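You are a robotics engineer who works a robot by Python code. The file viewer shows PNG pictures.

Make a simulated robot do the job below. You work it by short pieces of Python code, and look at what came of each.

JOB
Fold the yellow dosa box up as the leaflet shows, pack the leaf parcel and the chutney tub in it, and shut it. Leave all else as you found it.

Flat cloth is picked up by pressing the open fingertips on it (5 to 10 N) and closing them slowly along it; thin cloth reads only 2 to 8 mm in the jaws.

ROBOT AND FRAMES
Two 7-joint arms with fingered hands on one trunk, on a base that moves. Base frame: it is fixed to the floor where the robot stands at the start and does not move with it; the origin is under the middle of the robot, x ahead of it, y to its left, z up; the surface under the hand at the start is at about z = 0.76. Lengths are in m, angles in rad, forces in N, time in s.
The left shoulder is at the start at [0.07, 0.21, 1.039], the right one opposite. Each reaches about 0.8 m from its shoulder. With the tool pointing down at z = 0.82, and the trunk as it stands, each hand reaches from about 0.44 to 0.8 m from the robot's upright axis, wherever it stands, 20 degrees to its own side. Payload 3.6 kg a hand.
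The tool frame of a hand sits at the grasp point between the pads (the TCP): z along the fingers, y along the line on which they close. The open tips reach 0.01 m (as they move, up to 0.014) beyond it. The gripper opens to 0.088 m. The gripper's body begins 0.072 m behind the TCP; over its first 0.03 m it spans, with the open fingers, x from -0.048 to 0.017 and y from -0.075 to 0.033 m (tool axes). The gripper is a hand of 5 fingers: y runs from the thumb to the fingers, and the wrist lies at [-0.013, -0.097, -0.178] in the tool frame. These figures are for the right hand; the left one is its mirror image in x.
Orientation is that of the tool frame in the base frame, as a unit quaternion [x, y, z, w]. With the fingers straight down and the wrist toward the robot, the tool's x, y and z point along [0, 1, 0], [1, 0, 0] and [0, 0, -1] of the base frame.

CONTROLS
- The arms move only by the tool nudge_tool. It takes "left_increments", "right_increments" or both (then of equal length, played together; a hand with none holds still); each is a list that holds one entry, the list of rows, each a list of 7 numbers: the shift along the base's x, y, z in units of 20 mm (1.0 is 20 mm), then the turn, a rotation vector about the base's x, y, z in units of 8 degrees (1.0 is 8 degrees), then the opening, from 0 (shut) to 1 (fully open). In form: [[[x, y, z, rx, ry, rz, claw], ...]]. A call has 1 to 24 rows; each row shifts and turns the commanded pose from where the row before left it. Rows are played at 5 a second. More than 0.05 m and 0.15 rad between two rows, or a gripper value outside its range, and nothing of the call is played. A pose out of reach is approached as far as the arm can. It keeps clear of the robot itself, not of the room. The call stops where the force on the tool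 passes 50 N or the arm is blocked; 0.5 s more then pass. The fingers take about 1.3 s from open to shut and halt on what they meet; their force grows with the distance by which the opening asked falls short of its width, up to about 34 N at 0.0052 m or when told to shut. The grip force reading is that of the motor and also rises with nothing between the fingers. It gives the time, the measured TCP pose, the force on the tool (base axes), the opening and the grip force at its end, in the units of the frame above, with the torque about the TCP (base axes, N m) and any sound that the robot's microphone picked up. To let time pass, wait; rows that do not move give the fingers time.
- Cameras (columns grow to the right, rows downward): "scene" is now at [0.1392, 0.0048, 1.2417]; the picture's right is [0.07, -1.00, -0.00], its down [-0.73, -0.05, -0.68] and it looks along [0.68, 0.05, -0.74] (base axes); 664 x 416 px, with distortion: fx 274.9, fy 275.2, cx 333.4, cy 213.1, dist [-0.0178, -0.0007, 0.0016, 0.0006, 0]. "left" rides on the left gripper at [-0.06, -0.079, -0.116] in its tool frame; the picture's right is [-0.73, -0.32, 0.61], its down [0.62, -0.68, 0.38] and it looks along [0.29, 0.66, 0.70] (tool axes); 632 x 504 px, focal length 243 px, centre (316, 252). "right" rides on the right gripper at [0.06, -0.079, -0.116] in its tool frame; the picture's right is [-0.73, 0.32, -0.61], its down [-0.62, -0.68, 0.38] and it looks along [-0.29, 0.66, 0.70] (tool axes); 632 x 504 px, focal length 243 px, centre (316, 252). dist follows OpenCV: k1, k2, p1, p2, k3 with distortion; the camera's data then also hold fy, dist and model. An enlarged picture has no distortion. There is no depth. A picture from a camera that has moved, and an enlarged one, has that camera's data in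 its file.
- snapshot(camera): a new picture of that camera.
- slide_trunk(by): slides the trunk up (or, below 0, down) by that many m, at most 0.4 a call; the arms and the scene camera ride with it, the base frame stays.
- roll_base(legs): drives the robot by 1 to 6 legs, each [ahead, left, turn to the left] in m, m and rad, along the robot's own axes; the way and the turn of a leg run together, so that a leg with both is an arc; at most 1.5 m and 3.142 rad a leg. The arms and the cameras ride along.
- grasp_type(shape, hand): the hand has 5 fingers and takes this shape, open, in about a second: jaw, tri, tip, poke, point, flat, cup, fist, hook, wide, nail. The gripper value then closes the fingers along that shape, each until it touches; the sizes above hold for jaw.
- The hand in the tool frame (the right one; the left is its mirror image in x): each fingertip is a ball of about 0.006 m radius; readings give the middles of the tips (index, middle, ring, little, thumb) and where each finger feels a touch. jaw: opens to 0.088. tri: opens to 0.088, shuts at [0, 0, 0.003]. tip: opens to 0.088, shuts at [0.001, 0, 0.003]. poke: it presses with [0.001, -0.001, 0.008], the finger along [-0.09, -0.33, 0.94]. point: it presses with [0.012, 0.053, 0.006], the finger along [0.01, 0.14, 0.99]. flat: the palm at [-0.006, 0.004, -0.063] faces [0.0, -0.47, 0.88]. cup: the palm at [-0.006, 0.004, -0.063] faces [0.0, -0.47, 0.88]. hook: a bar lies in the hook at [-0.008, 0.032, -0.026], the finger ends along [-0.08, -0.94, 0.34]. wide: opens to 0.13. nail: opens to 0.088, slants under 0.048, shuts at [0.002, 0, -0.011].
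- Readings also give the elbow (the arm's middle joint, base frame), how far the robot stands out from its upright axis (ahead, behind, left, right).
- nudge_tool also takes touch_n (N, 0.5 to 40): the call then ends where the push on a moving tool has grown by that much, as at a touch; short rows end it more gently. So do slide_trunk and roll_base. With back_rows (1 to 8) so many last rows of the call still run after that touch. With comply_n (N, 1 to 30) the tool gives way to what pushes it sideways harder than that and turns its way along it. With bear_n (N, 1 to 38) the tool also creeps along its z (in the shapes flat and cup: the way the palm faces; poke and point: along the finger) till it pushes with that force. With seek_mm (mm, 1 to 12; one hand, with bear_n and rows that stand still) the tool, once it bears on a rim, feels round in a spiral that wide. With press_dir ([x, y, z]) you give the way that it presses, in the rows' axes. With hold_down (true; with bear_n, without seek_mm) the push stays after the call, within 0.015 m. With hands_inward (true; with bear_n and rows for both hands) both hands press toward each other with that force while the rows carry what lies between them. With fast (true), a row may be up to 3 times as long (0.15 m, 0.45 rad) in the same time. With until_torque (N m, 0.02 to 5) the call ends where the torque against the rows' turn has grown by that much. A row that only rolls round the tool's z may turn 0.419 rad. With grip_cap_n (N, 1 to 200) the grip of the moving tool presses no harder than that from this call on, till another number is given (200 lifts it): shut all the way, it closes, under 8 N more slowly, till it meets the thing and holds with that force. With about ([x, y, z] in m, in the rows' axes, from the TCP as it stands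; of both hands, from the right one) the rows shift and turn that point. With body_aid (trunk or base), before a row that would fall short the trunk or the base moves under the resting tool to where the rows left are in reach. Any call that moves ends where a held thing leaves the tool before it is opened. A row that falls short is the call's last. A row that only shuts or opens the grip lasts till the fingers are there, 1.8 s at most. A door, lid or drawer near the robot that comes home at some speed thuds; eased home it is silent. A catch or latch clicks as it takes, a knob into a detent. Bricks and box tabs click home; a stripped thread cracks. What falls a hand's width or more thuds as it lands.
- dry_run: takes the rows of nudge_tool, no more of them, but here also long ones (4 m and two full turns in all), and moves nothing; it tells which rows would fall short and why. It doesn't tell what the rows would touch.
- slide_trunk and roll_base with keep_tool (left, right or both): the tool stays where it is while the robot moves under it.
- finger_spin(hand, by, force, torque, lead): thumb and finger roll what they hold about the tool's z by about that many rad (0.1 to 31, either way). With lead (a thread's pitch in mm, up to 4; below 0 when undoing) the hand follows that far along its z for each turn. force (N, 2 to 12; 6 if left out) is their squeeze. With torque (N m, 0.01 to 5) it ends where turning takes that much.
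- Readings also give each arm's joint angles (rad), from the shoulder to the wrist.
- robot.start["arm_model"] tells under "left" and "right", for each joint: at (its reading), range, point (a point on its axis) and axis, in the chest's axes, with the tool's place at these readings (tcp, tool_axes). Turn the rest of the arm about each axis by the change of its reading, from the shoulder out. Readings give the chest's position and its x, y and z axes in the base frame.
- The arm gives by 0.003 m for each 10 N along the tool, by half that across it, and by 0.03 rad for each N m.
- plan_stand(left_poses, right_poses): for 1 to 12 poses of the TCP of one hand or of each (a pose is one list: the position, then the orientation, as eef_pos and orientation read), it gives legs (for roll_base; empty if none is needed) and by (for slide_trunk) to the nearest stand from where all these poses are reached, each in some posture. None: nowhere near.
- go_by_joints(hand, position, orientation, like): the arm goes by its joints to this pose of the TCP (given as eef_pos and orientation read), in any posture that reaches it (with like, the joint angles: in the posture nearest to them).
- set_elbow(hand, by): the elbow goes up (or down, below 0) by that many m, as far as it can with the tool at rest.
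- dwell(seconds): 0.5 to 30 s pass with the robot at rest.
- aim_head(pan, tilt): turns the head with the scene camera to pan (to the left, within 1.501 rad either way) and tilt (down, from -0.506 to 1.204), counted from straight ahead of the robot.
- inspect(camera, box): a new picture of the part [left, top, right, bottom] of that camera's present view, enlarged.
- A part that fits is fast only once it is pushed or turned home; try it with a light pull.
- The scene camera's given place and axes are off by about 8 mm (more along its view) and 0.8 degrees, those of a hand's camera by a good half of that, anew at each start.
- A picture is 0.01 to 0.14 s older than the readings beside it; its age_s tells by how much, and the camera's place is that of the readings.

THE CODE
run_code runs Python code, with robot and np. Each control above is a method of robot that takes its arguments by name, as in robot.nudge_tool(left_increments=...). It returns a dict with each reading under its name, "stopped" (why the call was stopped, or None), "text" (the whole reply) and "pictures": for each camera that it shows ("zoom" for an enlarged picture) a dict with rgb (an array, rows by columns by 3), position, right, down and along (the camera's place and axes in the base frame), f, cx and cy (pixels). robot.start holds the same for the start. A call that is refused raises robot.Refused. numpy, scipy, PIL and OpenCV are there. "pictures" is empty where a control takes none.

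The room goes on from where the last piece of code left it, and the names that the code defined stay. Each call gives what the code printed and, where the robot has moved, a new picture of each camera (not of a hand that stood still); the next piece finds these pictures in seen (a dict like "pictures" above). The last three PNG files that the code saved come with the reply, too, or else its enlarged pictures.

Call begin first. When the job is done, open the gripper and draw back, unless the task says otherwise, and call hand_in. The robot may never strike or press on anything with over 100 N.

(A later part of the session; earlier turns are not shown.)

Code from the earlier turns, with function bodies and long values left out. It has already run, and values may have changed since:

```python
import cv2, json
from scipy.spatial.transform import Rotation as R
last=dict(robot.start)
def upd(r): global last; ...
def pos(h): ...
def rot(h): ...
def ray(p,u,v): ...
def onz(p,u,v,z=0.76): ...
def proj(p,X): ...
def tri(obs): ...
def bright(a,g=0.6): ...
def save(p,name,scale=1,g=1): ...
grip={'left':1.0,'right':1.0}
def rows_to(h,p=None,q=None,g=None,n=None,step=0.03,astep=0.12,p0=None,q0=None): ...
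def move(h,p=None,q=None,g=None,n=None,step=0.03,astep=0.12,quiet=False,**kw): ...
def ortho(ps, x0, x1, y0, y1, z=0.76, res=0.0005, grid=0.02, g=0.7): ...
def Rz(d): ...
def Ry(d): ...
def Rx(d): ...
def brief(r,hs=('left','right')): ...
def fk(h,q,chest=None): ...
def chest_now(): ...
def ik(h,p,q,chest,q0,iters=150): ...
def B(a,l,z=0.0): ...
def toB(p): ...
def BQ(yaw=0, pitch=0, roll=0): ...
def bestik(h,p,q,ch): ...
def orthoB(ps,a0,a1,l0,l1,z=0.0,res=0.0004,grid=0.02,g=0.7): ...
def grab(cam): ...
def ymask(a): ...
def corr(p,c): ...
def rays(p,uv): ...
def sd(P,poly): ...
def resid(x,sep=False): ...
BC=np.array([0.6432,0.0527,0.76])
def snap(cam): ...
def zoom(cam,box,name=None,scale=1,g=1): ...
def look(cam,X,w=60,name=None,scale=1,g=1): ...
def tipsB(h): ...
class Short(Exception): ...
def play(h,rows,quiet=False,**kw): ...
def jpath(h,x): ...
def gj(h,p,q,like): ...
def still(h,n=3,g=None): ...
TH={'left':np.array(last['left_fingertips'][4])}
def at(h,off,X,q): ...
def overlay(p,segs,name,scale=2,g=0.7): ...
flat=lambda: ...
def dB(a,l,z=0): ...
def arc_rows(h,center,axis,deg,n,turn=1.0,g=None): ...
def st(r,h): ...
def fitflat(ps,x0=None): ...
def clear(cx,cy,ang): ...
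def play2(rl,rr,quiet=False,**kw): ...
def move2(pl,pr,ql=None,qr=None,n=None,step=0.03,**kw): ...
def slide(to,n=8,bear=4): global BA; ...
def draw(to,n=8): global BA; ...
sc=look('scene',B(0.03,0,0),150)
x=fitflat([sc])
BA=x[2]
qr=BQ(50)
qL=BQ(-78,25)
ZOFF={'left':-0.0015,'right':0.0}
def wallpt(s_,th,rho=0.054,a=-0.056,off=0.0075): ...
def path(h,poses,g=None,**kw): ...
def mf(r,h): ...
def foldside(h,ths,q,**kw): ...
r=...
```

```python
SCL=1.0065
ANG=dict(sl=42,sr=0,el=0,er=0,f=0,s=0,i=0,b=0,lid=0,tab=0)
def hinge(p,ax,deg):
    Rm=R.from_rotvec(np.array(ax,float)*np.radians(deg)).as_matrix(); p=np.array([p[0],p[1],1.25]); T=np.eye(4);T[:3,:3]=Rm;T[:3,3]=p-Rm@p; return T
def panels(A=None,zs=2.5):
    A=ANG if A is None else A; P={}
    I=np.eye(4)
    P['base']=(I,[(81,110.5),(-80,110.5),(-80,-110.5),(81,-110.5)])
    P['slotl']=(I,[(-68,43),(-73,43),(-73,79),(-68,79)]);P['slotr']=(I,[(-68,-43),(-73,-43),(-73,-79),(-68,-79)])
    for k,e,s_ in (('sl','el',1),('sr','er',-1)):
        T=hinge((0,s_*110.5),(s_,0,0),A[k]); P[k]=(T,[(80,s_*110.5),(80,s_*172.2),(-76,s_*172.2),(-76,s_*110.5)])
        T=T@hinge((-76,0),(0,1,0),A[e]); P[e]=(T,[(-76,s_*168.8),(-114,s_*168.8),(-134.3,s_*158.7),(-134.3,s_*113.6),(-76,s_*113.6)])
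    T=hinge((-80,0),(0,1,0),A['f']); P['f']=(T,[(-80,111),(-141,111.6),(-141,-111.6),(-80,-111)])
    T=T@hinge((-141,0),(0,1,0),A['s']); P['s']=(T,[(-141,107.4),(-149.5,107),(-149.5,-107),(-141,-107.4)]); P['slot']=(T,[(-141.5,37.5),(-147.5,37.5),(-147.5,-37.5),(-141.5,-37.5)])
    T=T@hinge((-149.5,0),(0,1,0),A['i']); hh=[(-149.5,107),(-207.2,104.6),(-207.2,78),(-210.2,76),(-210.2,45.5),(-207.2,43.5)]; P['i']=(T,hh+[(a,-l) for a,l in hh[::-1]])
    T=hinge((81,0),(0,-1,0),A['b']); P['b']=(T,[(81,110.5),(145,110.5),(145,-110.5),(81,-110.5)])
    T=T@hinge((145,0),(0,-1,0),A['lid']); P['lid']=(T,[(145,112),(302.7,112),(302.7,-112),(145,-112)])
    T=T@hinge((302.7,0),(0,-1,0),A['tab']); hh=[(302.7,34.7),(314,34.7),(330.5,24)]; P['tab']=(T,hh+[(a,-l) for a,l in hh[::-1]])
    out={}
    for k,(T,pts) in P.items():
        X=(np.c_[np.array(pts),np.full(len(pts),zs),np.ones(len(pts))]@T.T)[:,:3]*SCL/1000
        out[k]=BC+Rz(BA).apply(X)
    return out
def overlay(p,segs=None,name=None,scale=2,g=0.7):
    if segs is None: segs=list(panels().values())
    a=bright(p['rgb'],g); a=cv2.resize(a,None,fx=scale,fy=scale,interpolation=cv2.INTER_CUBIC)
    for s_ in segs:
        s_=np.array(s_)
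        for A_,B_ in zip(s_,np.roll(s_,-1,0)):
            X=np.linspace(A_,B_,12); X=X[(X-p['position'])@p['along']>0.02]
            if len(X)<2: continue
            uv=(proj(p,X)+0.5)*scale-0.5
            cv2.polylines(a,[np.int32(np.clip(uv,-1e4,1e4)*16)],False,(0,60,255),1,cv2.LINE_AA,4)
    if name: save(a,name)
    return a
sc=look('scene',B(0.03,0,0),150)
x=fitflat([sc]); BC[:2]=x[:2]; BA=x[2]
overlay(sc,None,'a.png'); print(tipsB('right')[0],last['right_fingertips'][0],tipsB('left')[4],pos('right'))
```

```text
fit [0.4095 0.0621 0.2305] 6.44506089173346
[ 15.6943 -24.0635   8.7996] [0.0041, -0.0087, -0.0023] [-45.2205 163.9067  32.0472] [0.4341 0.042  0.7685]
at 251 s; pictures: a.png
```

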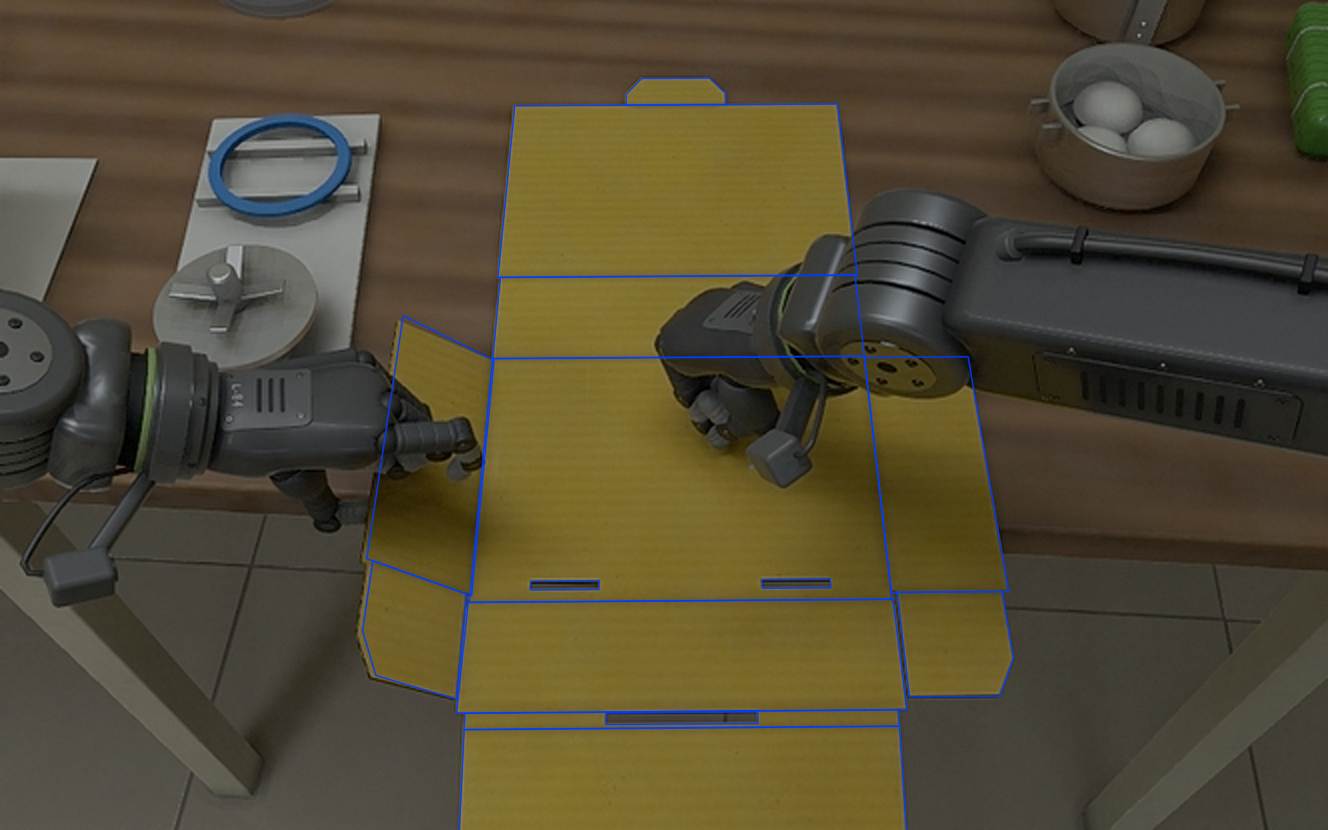

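```python
def refit(show=None):
    global BA
    sc=look('scene',B(0.03,0,0),150)
    x=fitflat([sc]); BC[:2]=x[:2]; BA=x[2]
    if show: overlay(sc,None,show)
    return sc
kw=dict(a=-0.045,rho=0.053)
r=foldside('left',[50,55,60,65,70],qL,**kw); refit()
r=foldside('left',[75,80,85,90,95,100],qL,**kw); refit()
r=foldside('left',[90,80,70],qL,**kw)
ANG['sl']=80; refit('a.png')
```

```text
70 None F [-0.58  2.93 -0.71] M 0.150 thumb [-44.5 135.9  46.4] [None, None, None, None, [-0.0011, -0.0245, -0.0107]]
fit [0.4081 0.061  0.6325] 2.4166527540277896
100 None F [-0.21  2.77 -0.8 ] M 0.152 thumb [-43.9 107.3  57.4] [None, None, None, None, [-0.0061, -0.0251, -0.0047]]
fit [0.4088 0.061  0.6787] 2.3565823206643968
70 None F [-0.01  0.23 -0.24] M 0.017 thumb [-48.8 138.5  45.4] None
fit [0.4086 0.0609 0.6979] 2.266162500967744
at 258 s; pictures: scene, right, left, a.png
```

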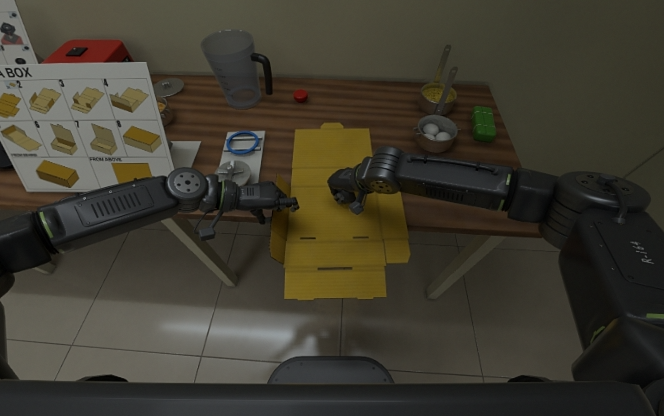

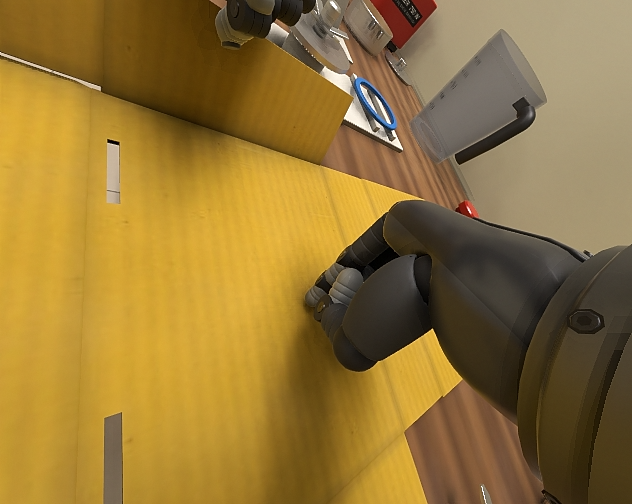

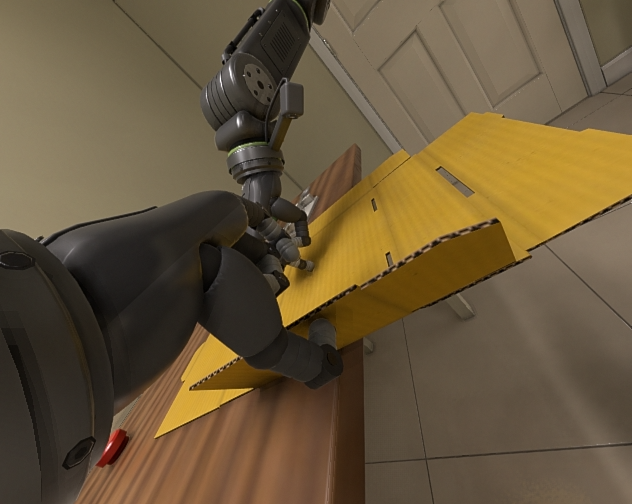

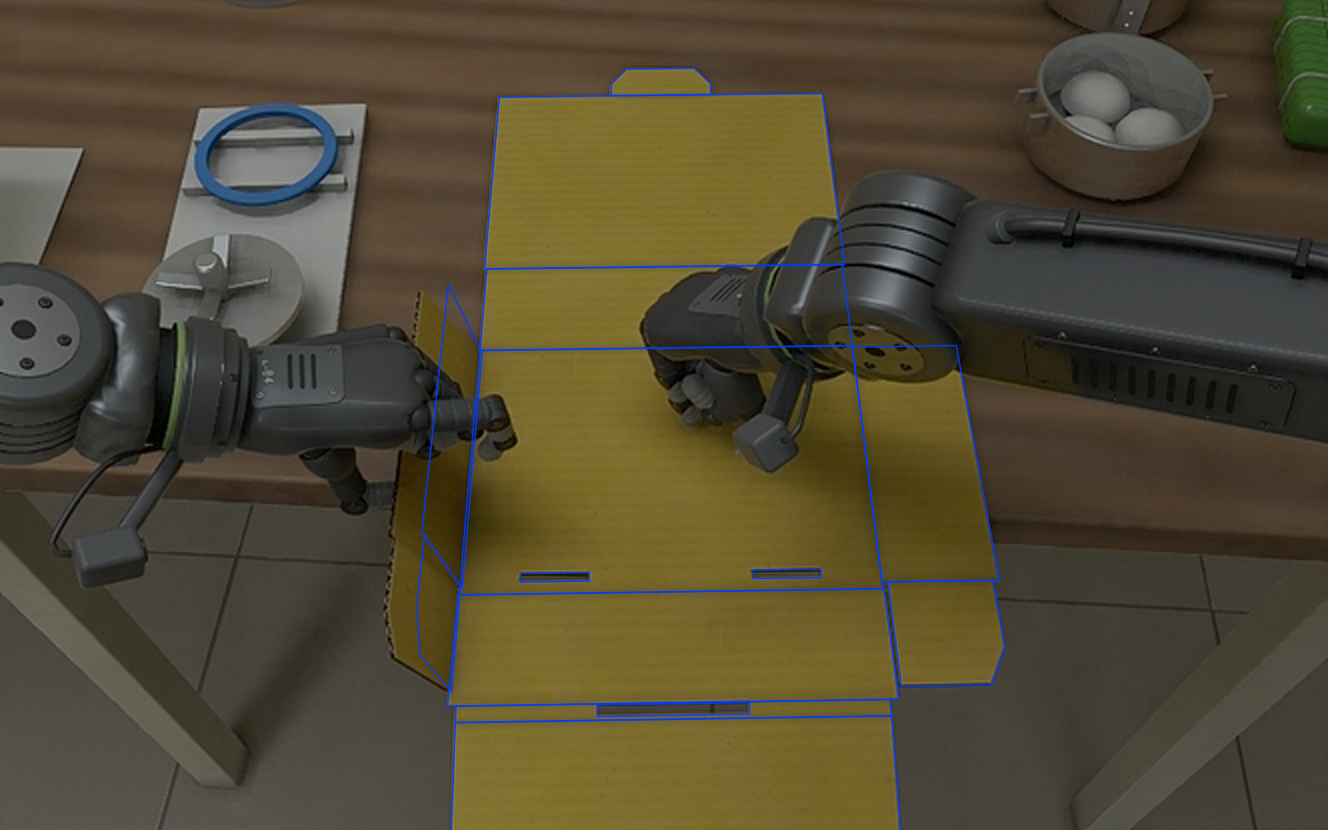

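```python
def solve(key,panel,vi,p,u,v,lo=-20,hi=190):
    best=None
    for t in np.arange(lo,hi,0.5):
        A=dict(ANG);A[key]=t; e=np.linalg.norm(proj(p,panels(A)[panel][vi])[0]-[u,v])
        if best is None or e<best[0]: best=(e,t)
    ANG[key]=best[1]; print(key,best); return best[1]
r=foldside('left',[60,52],qL,**kw)
ANG['sl']=68
pr=look('right',B(0.08,0.13,0.04),100); overlay(pr,None,'a.png')
```

```text
52 None F [-0.09 -0.03 -0.13] M 0.004 thumb [-48.5 149.4  36.5] None
at 260 s; pictures: scene, left, a.png
```

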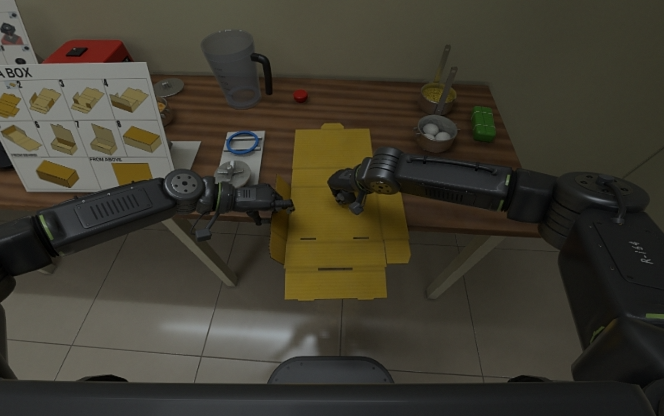

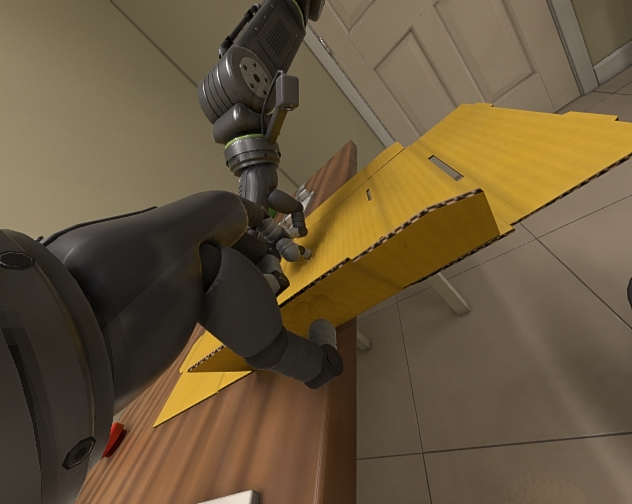

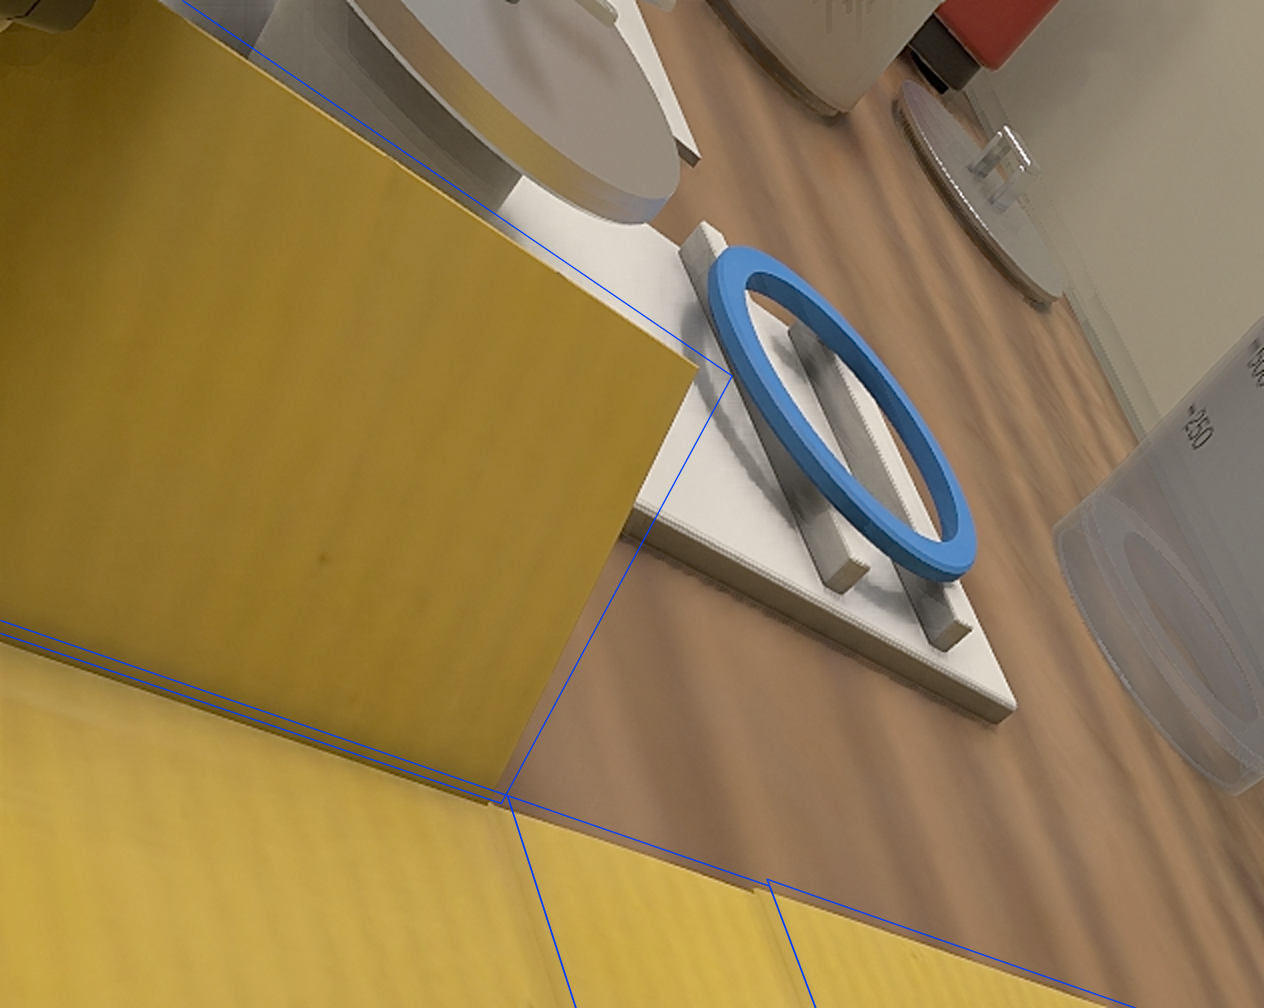

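```python
refit()
kw=dict(a=-0.042,rho=0.050)
r=foldside('left',[65,75,85,95,105,115,120,125],qL,**kw)
ANG['sl']=125; refit('a.png')
r=foldside('left',[110,95,80,70],qL,**kw)
ANG['sl']=90; refit('b.png')
```

```text
fit [0.4068 0.0596 0.6803] 2.5625541271830503
125 None F [-0.26  3.69  0.28] M 0.171 thumb [-39.5  90.8  46. ] [None, None, None, None, [-0.0044, -0.0261, -0.0049]]
fit [0.4071 0.0593 0.7629] 15.275625082548434
70 None F [-0.08 -0.16 -0.04] M -0.006 thumb [-44.9 133.2  42.9] None
fit [0.4066 0.0595 0.7004] 2.825061038916873
at 264 s; pictures: scene, left, a.png, b.png
```

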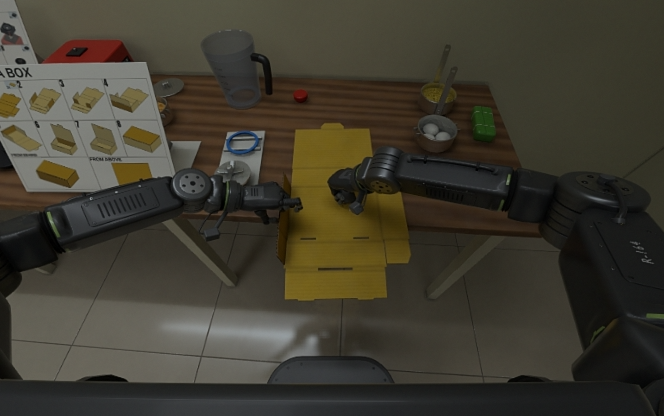

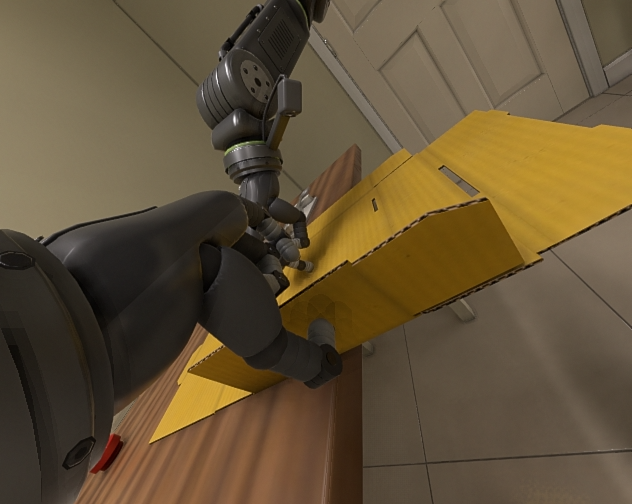

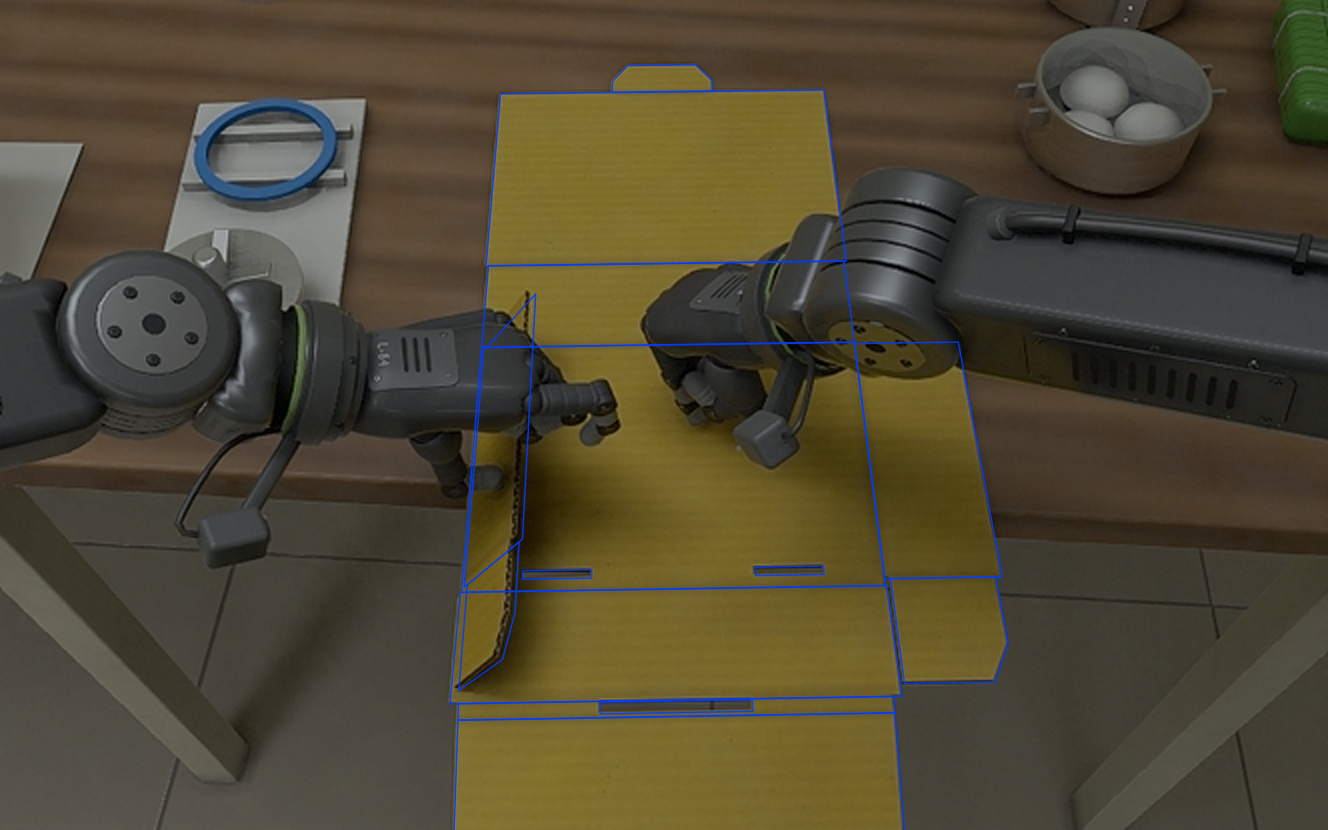

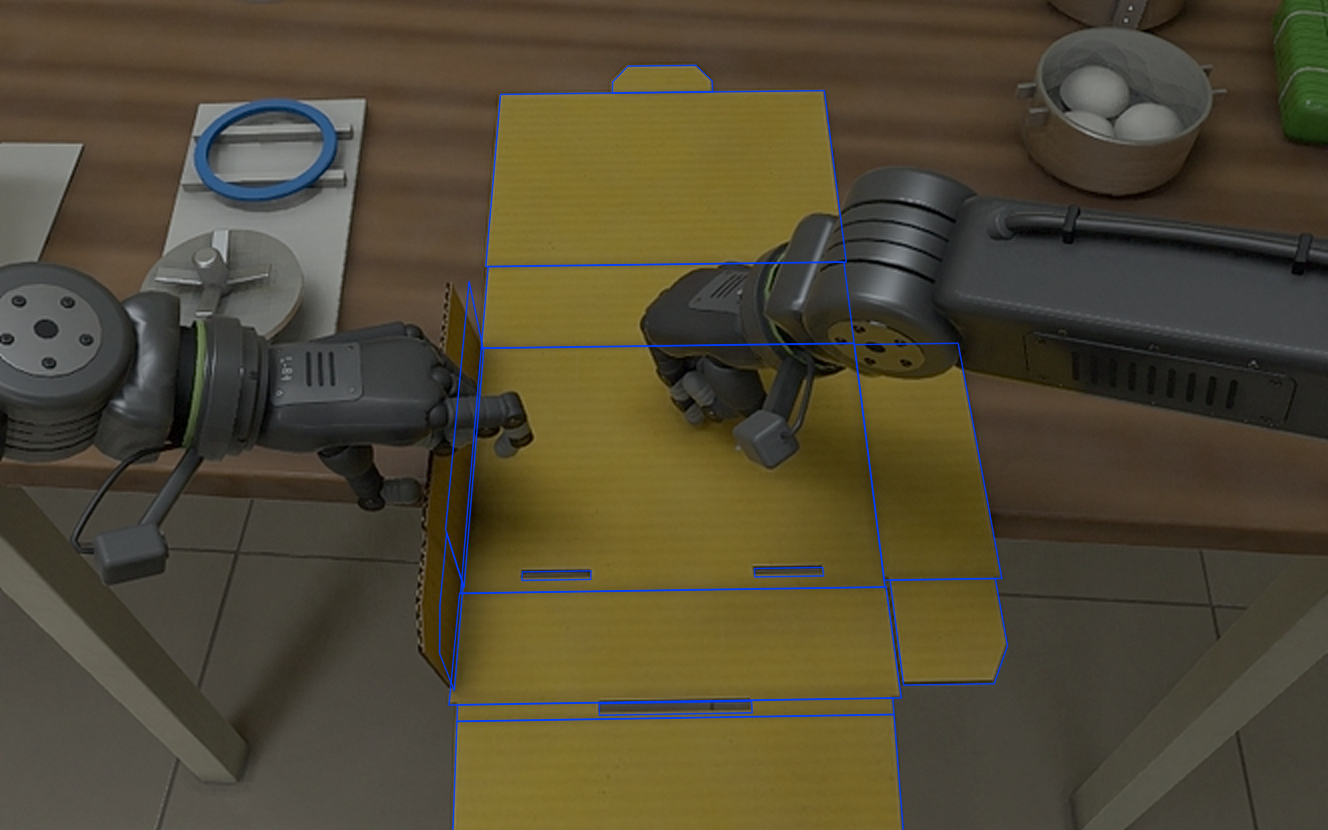

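```python
kw=dict(a=-0.042,rho=0.050)
r=foldside('left',[80,95,110,120,128,133,137],qL,**kw)
ANG['sl']=134; refit('a.png')
r=foldside('left',[125,110,95,80,72],qL,**kw)
ANG['sl']=90; refit(); overlay(look('scene',B(0,0.11,0.03),70),None,'b.png')
```

```text
137 None F [-0.43  4.28  1.87] M 0.231 thumb [-39.5  80.3  41.7] [None, None, None, None, [0.0037, -0.0251, -0.0041]]
fit [0.4068 0.059  0.8125] 18.822912314869328
72 None F [ 0.06 -0.25 -0.18] M -0.007 thumb [-42.2 132.6  42.9] None
fit [0.4067 0.0592 0.7548] 2.173601957697553
at 269 s; pictures: scene, a.png, b.png
```

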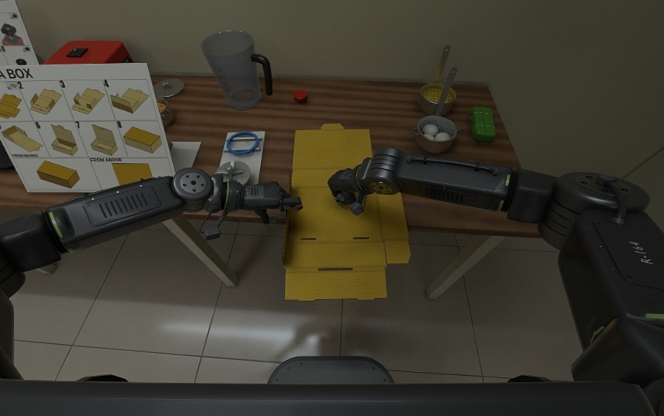

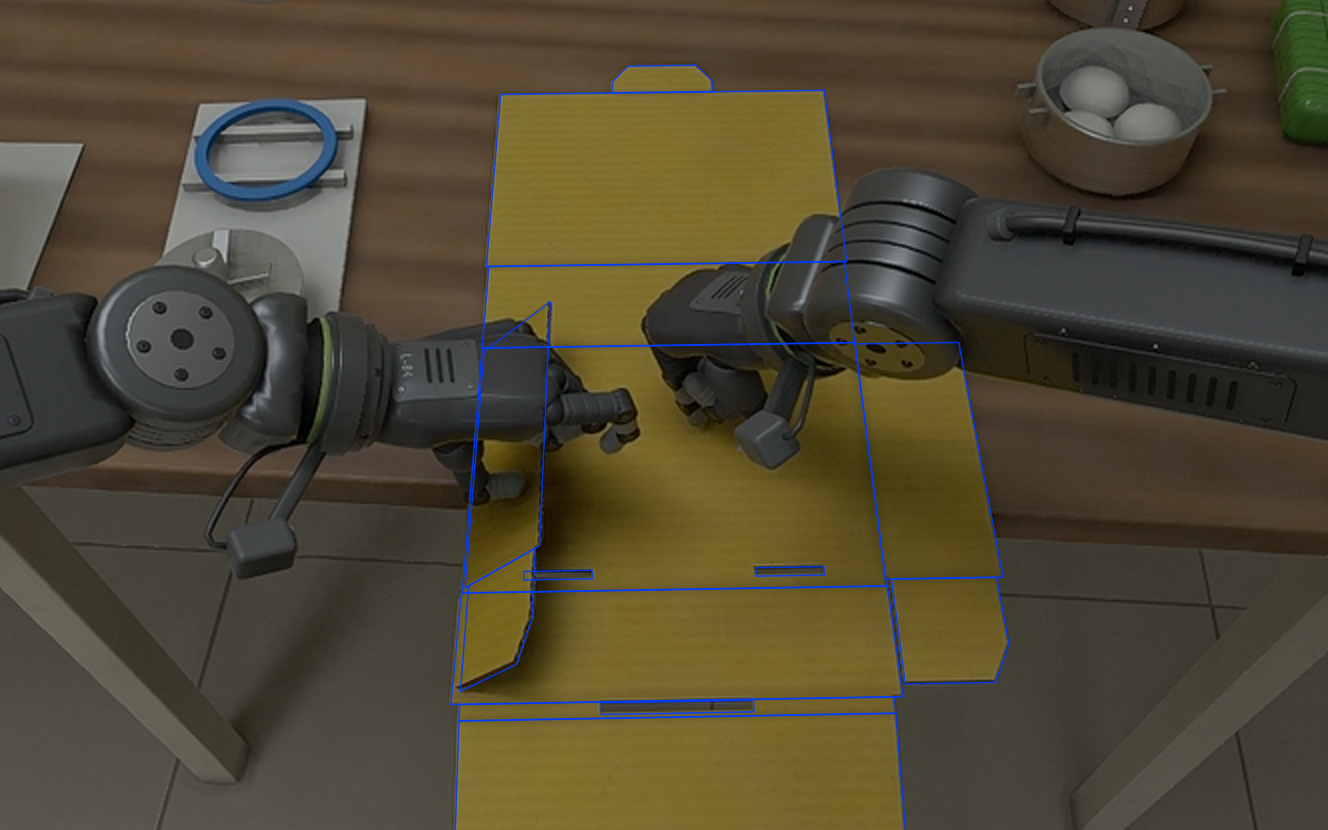

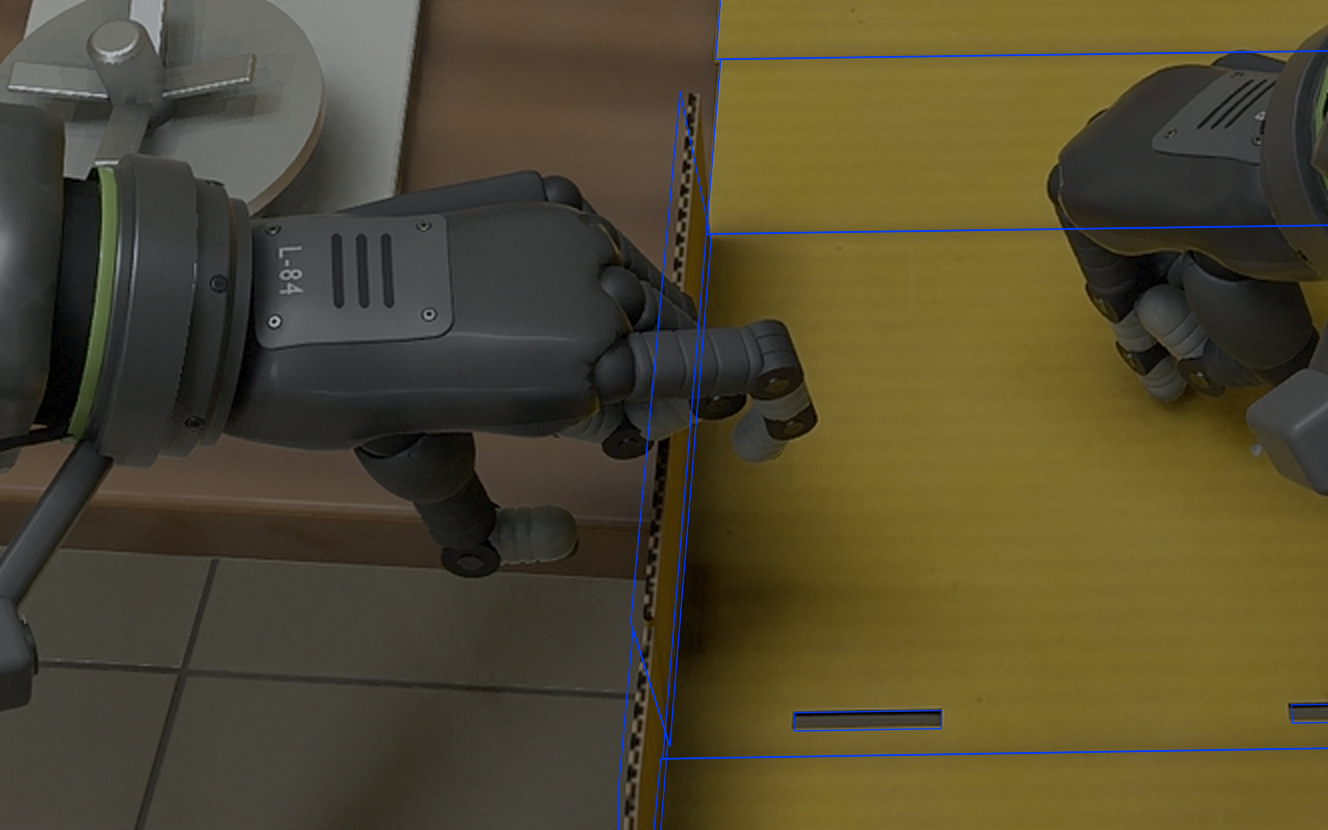

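```python
ANG['sl']=94.5
r=move('left',pos('left')+dB(0,0.01,0.07),quiet=True)
r=move('right',pos('right')+[0,0,0.03],step=0.01,quiet=True)
qR=BQ(78,25); TH['right']=np.array([0,-0.0285,-0.0113])
r=move('right',at('right',TH['right'],B(-0.05,-0.195,0.09),qR),qR,quiet=True)
r=upd(robot.grasp_type(shape='nail',hand='right')); r=move('right',g=0.52,n=4,quiet=True); print(r['right_fingertips'])
r=upd(robot.grasp_type(shape='fist',hand='left')); grip['left']=1.0; print(r['left_fingertips'])
ql=BQ(-45)
r=move('left',B(0.02,0.03,0.10),ql,quiet=True)
r=move('left',B(0.02,0.03,0.01),ql,step=0.02,quiet=True)
r=move('left',B(0.02,0.03,-0.03),n=16,touch_n=3)
r=play('left',still('left',6),bear_n=12,hold_down=True,press_dir=[0,0,-1])
sc=refit('a.png')
```

```text
[[0.0002, 0.0295, -0.0108], [-0.0077, -0.0026, -0.04], [-0.0208, -0.0059, -0.0457], [-0.0313, -0.0075, -0.0505], [0.0005, -0.0302, -0.0107]]
[[-0.0046, -0.0052, -0.044], [0.0079, -0.0067, -0.0439], [0.0203, -0.0077, -0.0496], [0.0309, -0.0091, -0.0509], [-0.0183, 0.0167, -0.0164]]
t=284.2 stop=stopped in row 10 (left hand): the force on the tool changed by as much as was asked; the commanded pose now lies on the row's line, as far along as the tool got
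 left p=[0.4277 0.0915 0.753 ] q=[0.922 0.388 0.    0.002] F=[-0.6, 0.8, 1.4] w=0.0000 gf=0.0
  | left_touch: [-, -, -, -, [-0.013, 0.0129, -0.0104]]
  | stopped in row 10 (left hand): the force on the tool changed by as much as was asked; the commanded pose now lies on the row's line, as far along as the tool got
t=285.8 stop=None
 left p=[0.426  0.0913 0.7514] q=[0.922 0.388 0.    0.006] F=[-2.9, 2.8, 12.3] w=0.0000 gf=0.3
  | left_mean force: [-2.82, 2.88, 9.84]
  | left_still pressing with: 12
  | left_touch: [-, -, -, -, [-0.0132, 0.015, -0.0109]]
  | right_mean force: [0.02, 0.1, 0.15]
fit [0.4117 0.0614 0.76  ] 1.0839909031411938
at 286 s; pictures: scene, right, left, a.png
```

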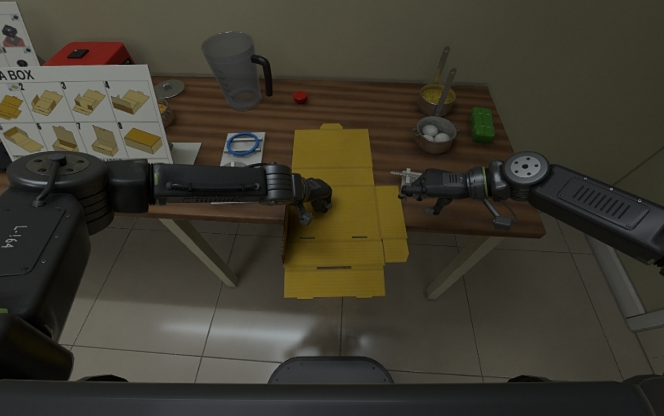

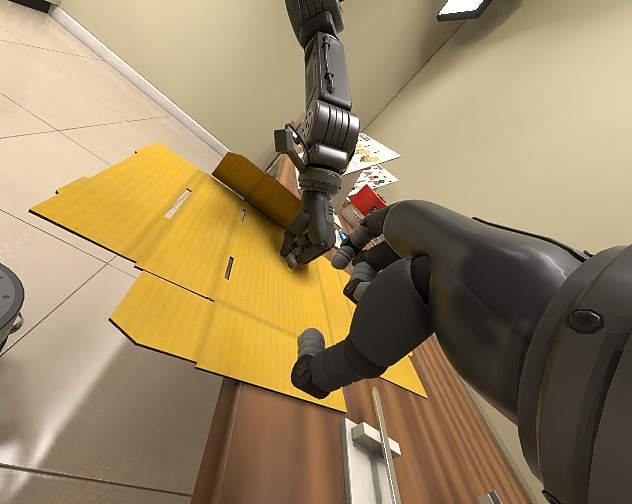

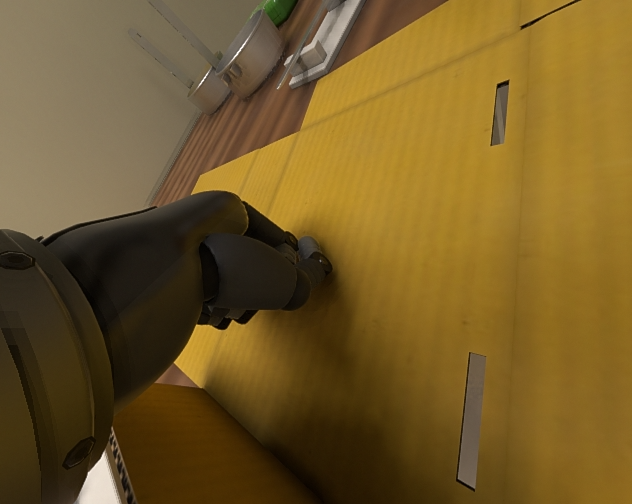

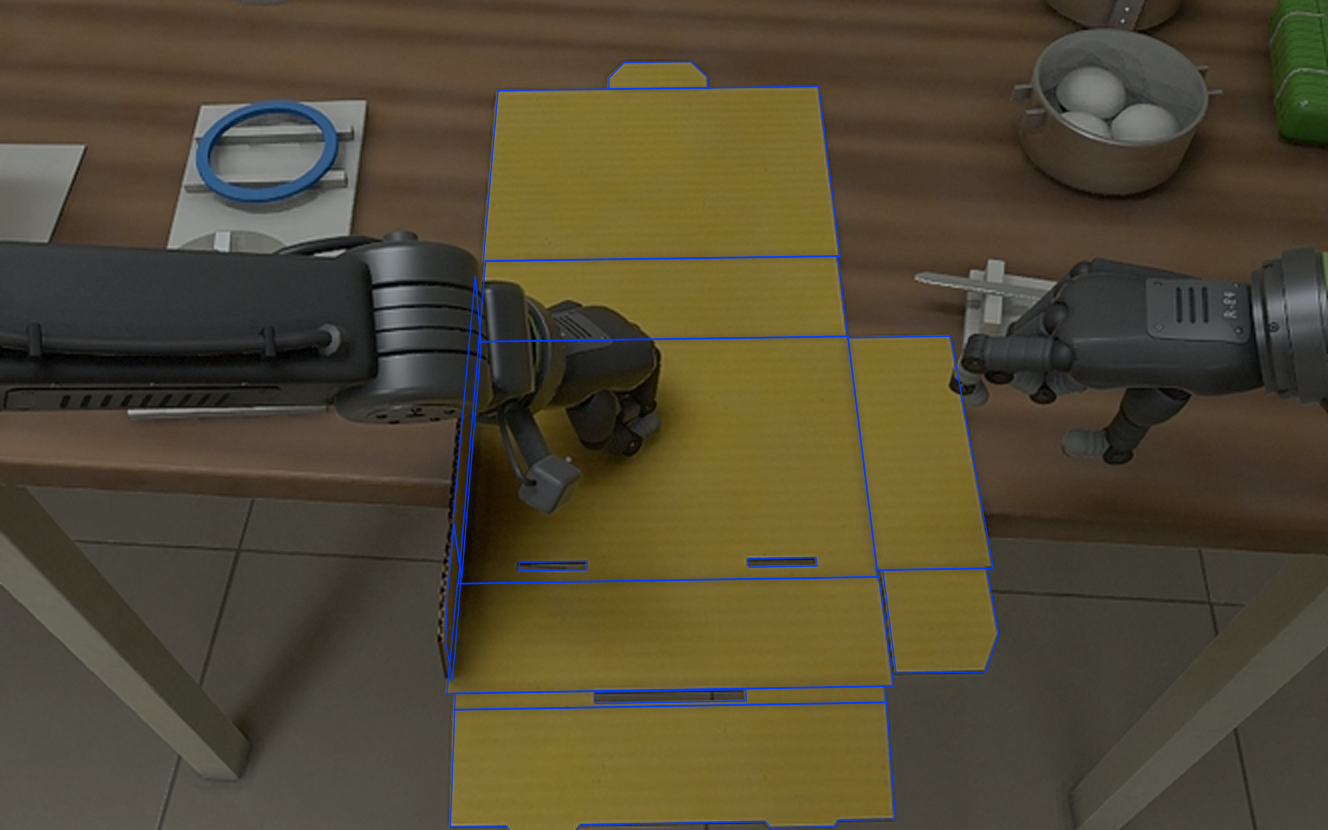

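```python
ANG['sl']=91
qR=BQ(78,25); TH['right']=np.array([0.0003,-0.0295,-0.0108])
r=move('right',at('right',TH['right'],B(-0.057,-0.193,0.02),qR),qR,step=0.02,quiet=True)
r=move('right',at('right',TH['right'],B(-0.057,-0.193,-0.010),qR),qR,step=0.01,touch_n=3); print(tipsB('right'))
assert not r['stopped']
r=move('right',at('right',TH['right'],B(-0.057,-0.165,-0.010),qR),qR,step=0.008,touch_n=3)
assert not r['stopped']
r=foldside('right',[0,5,10,15,20,25,30],qR,a=-0.057,rho=0.053); refit()
r=foldside('right',[35,40,45,50,55,60],qR,a=-0.055,rho=0.052); ANG['sr']=60; refit('a.png')
```

```text
t=289.9 stop=None
 right p=[ 0.3638 -0.102   0.7535] q=[0.096 0.972 0.215 0.021] F=[-0.1, 0.0, -0.2] w=0.0472 gf=0.1
  | left_still pressing with: 12
  | left_touch: [-, -, -, -, [-0.0132, 0.0126, -0.0099]]
[[ -45.6696 -141.0128   13.7333]
 [ -46.5742 -183.1708   26.6692]
 [ -34.8856 -191.1801   30.44  ]
 [ -25.3393 -196.7684   34.1128]
 [ -57.2528 -193.8485  -11.5334]]
t=291.5 stop=None
 right p=[ 0.3653 -0.0735  0.7551] q=[0.096 0.971 0.218 0.021] F=[0.8, 0.1, 0.6] w=0.0472 gf=0.0
  | left_still pressing with: 12
  | left_touch: [-, -, -, -, [-0.013, 0.0132, -0.0096]]
30 None F [ 0.12 -0.72 -4.64] M 0.238 thumb [ -55.8 -159.6   20. ] [None, None, None, None, [0.0004, -0.0255, -0.0139]]
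fit [0.4118 0.0614 0.8611] 5.346283485443894
60 None F [ 0.21 -2.   -3.6 ] M 0.204 thumb [ -56.2 -145.    42.5] [None, None, None, None, [0.0011, -0.0253, -0.0124]]
fit [0.4117 0.0611 1.1151] 15.023032771995439
at 296 s; pictures: scene, right, a.png
```

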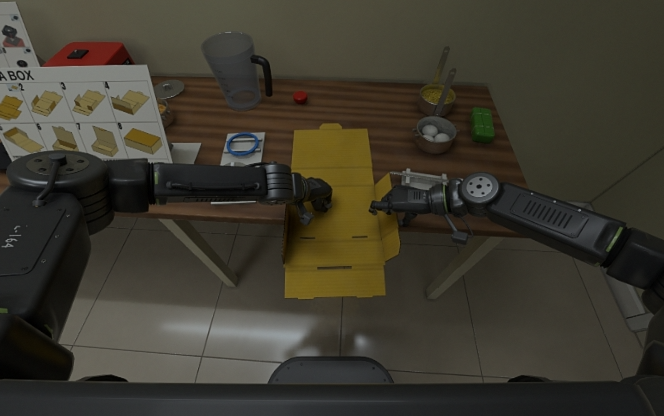

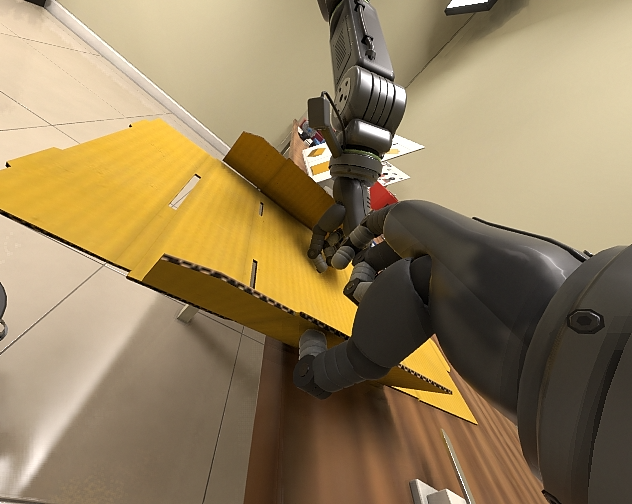

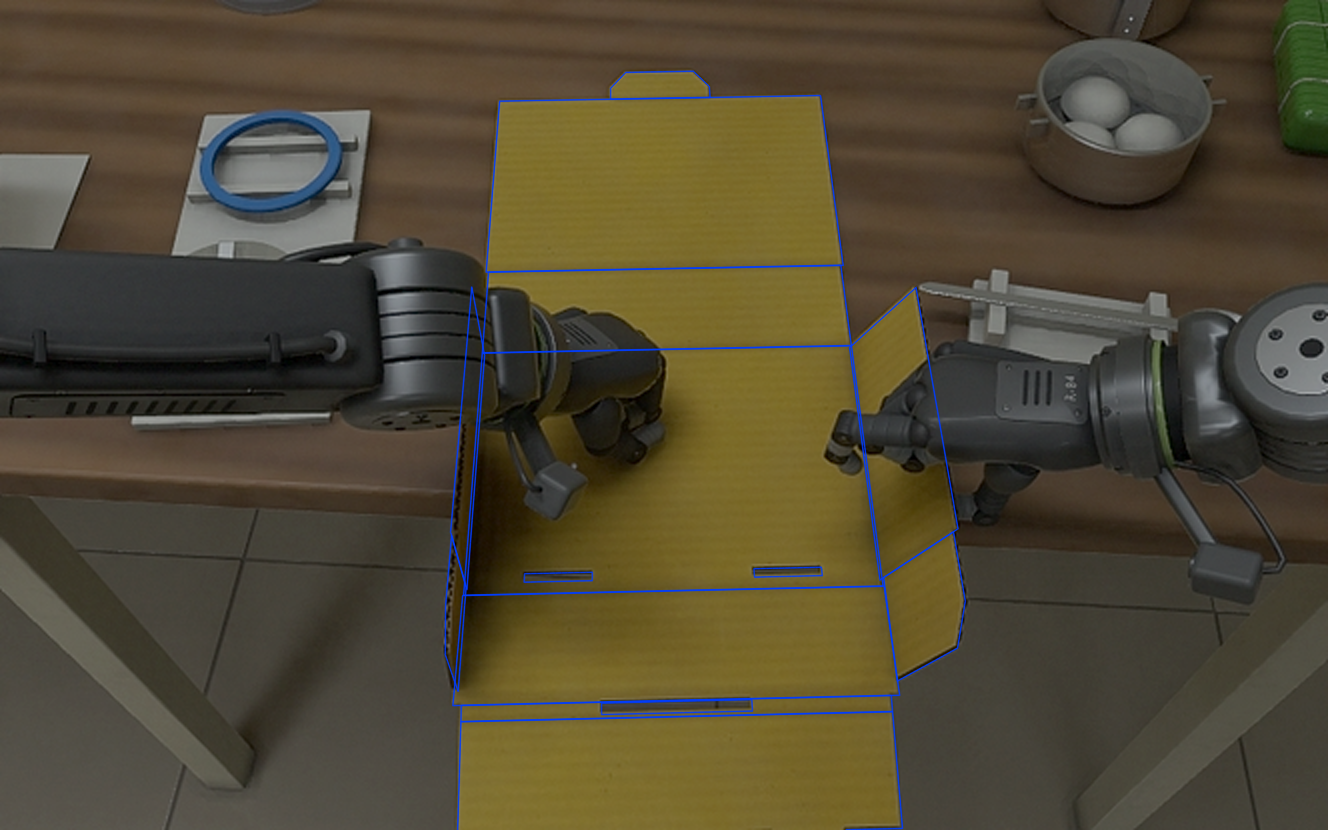

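```python
kw=dict(a=-0.05,rho=0.050)
r=foldside('right',[70,80,90,100,110,120,127,134],qR,**kw)
ANG['sr']=133; refit('a.png')
r=foldside('right',[125,110,95,80],qR,**kw)
r=move('right',pos('right')+dB(0,-0.01,0.06),quiet=True)
ANG['sr']=90; refit('b.png')
```

```text
134 None F [ 0.18 -3.78  1.01] M 0.193 thumb [-47.5 -81.5  44.3] [None, None, None, None, [0.0034, -0.0259, -0.005]]
fit [0.4113 0.0619 0.9052] 22.218356673178576
80 None F [-0.18 -0.09 -0.02] M 0.005 thumb [ -49.1 -126.6   49.2] None
fit [0.4113 0.0609 1.1099] 6.264071773175783
at 302 s; pictures: scene, right, a.png, b.png
```

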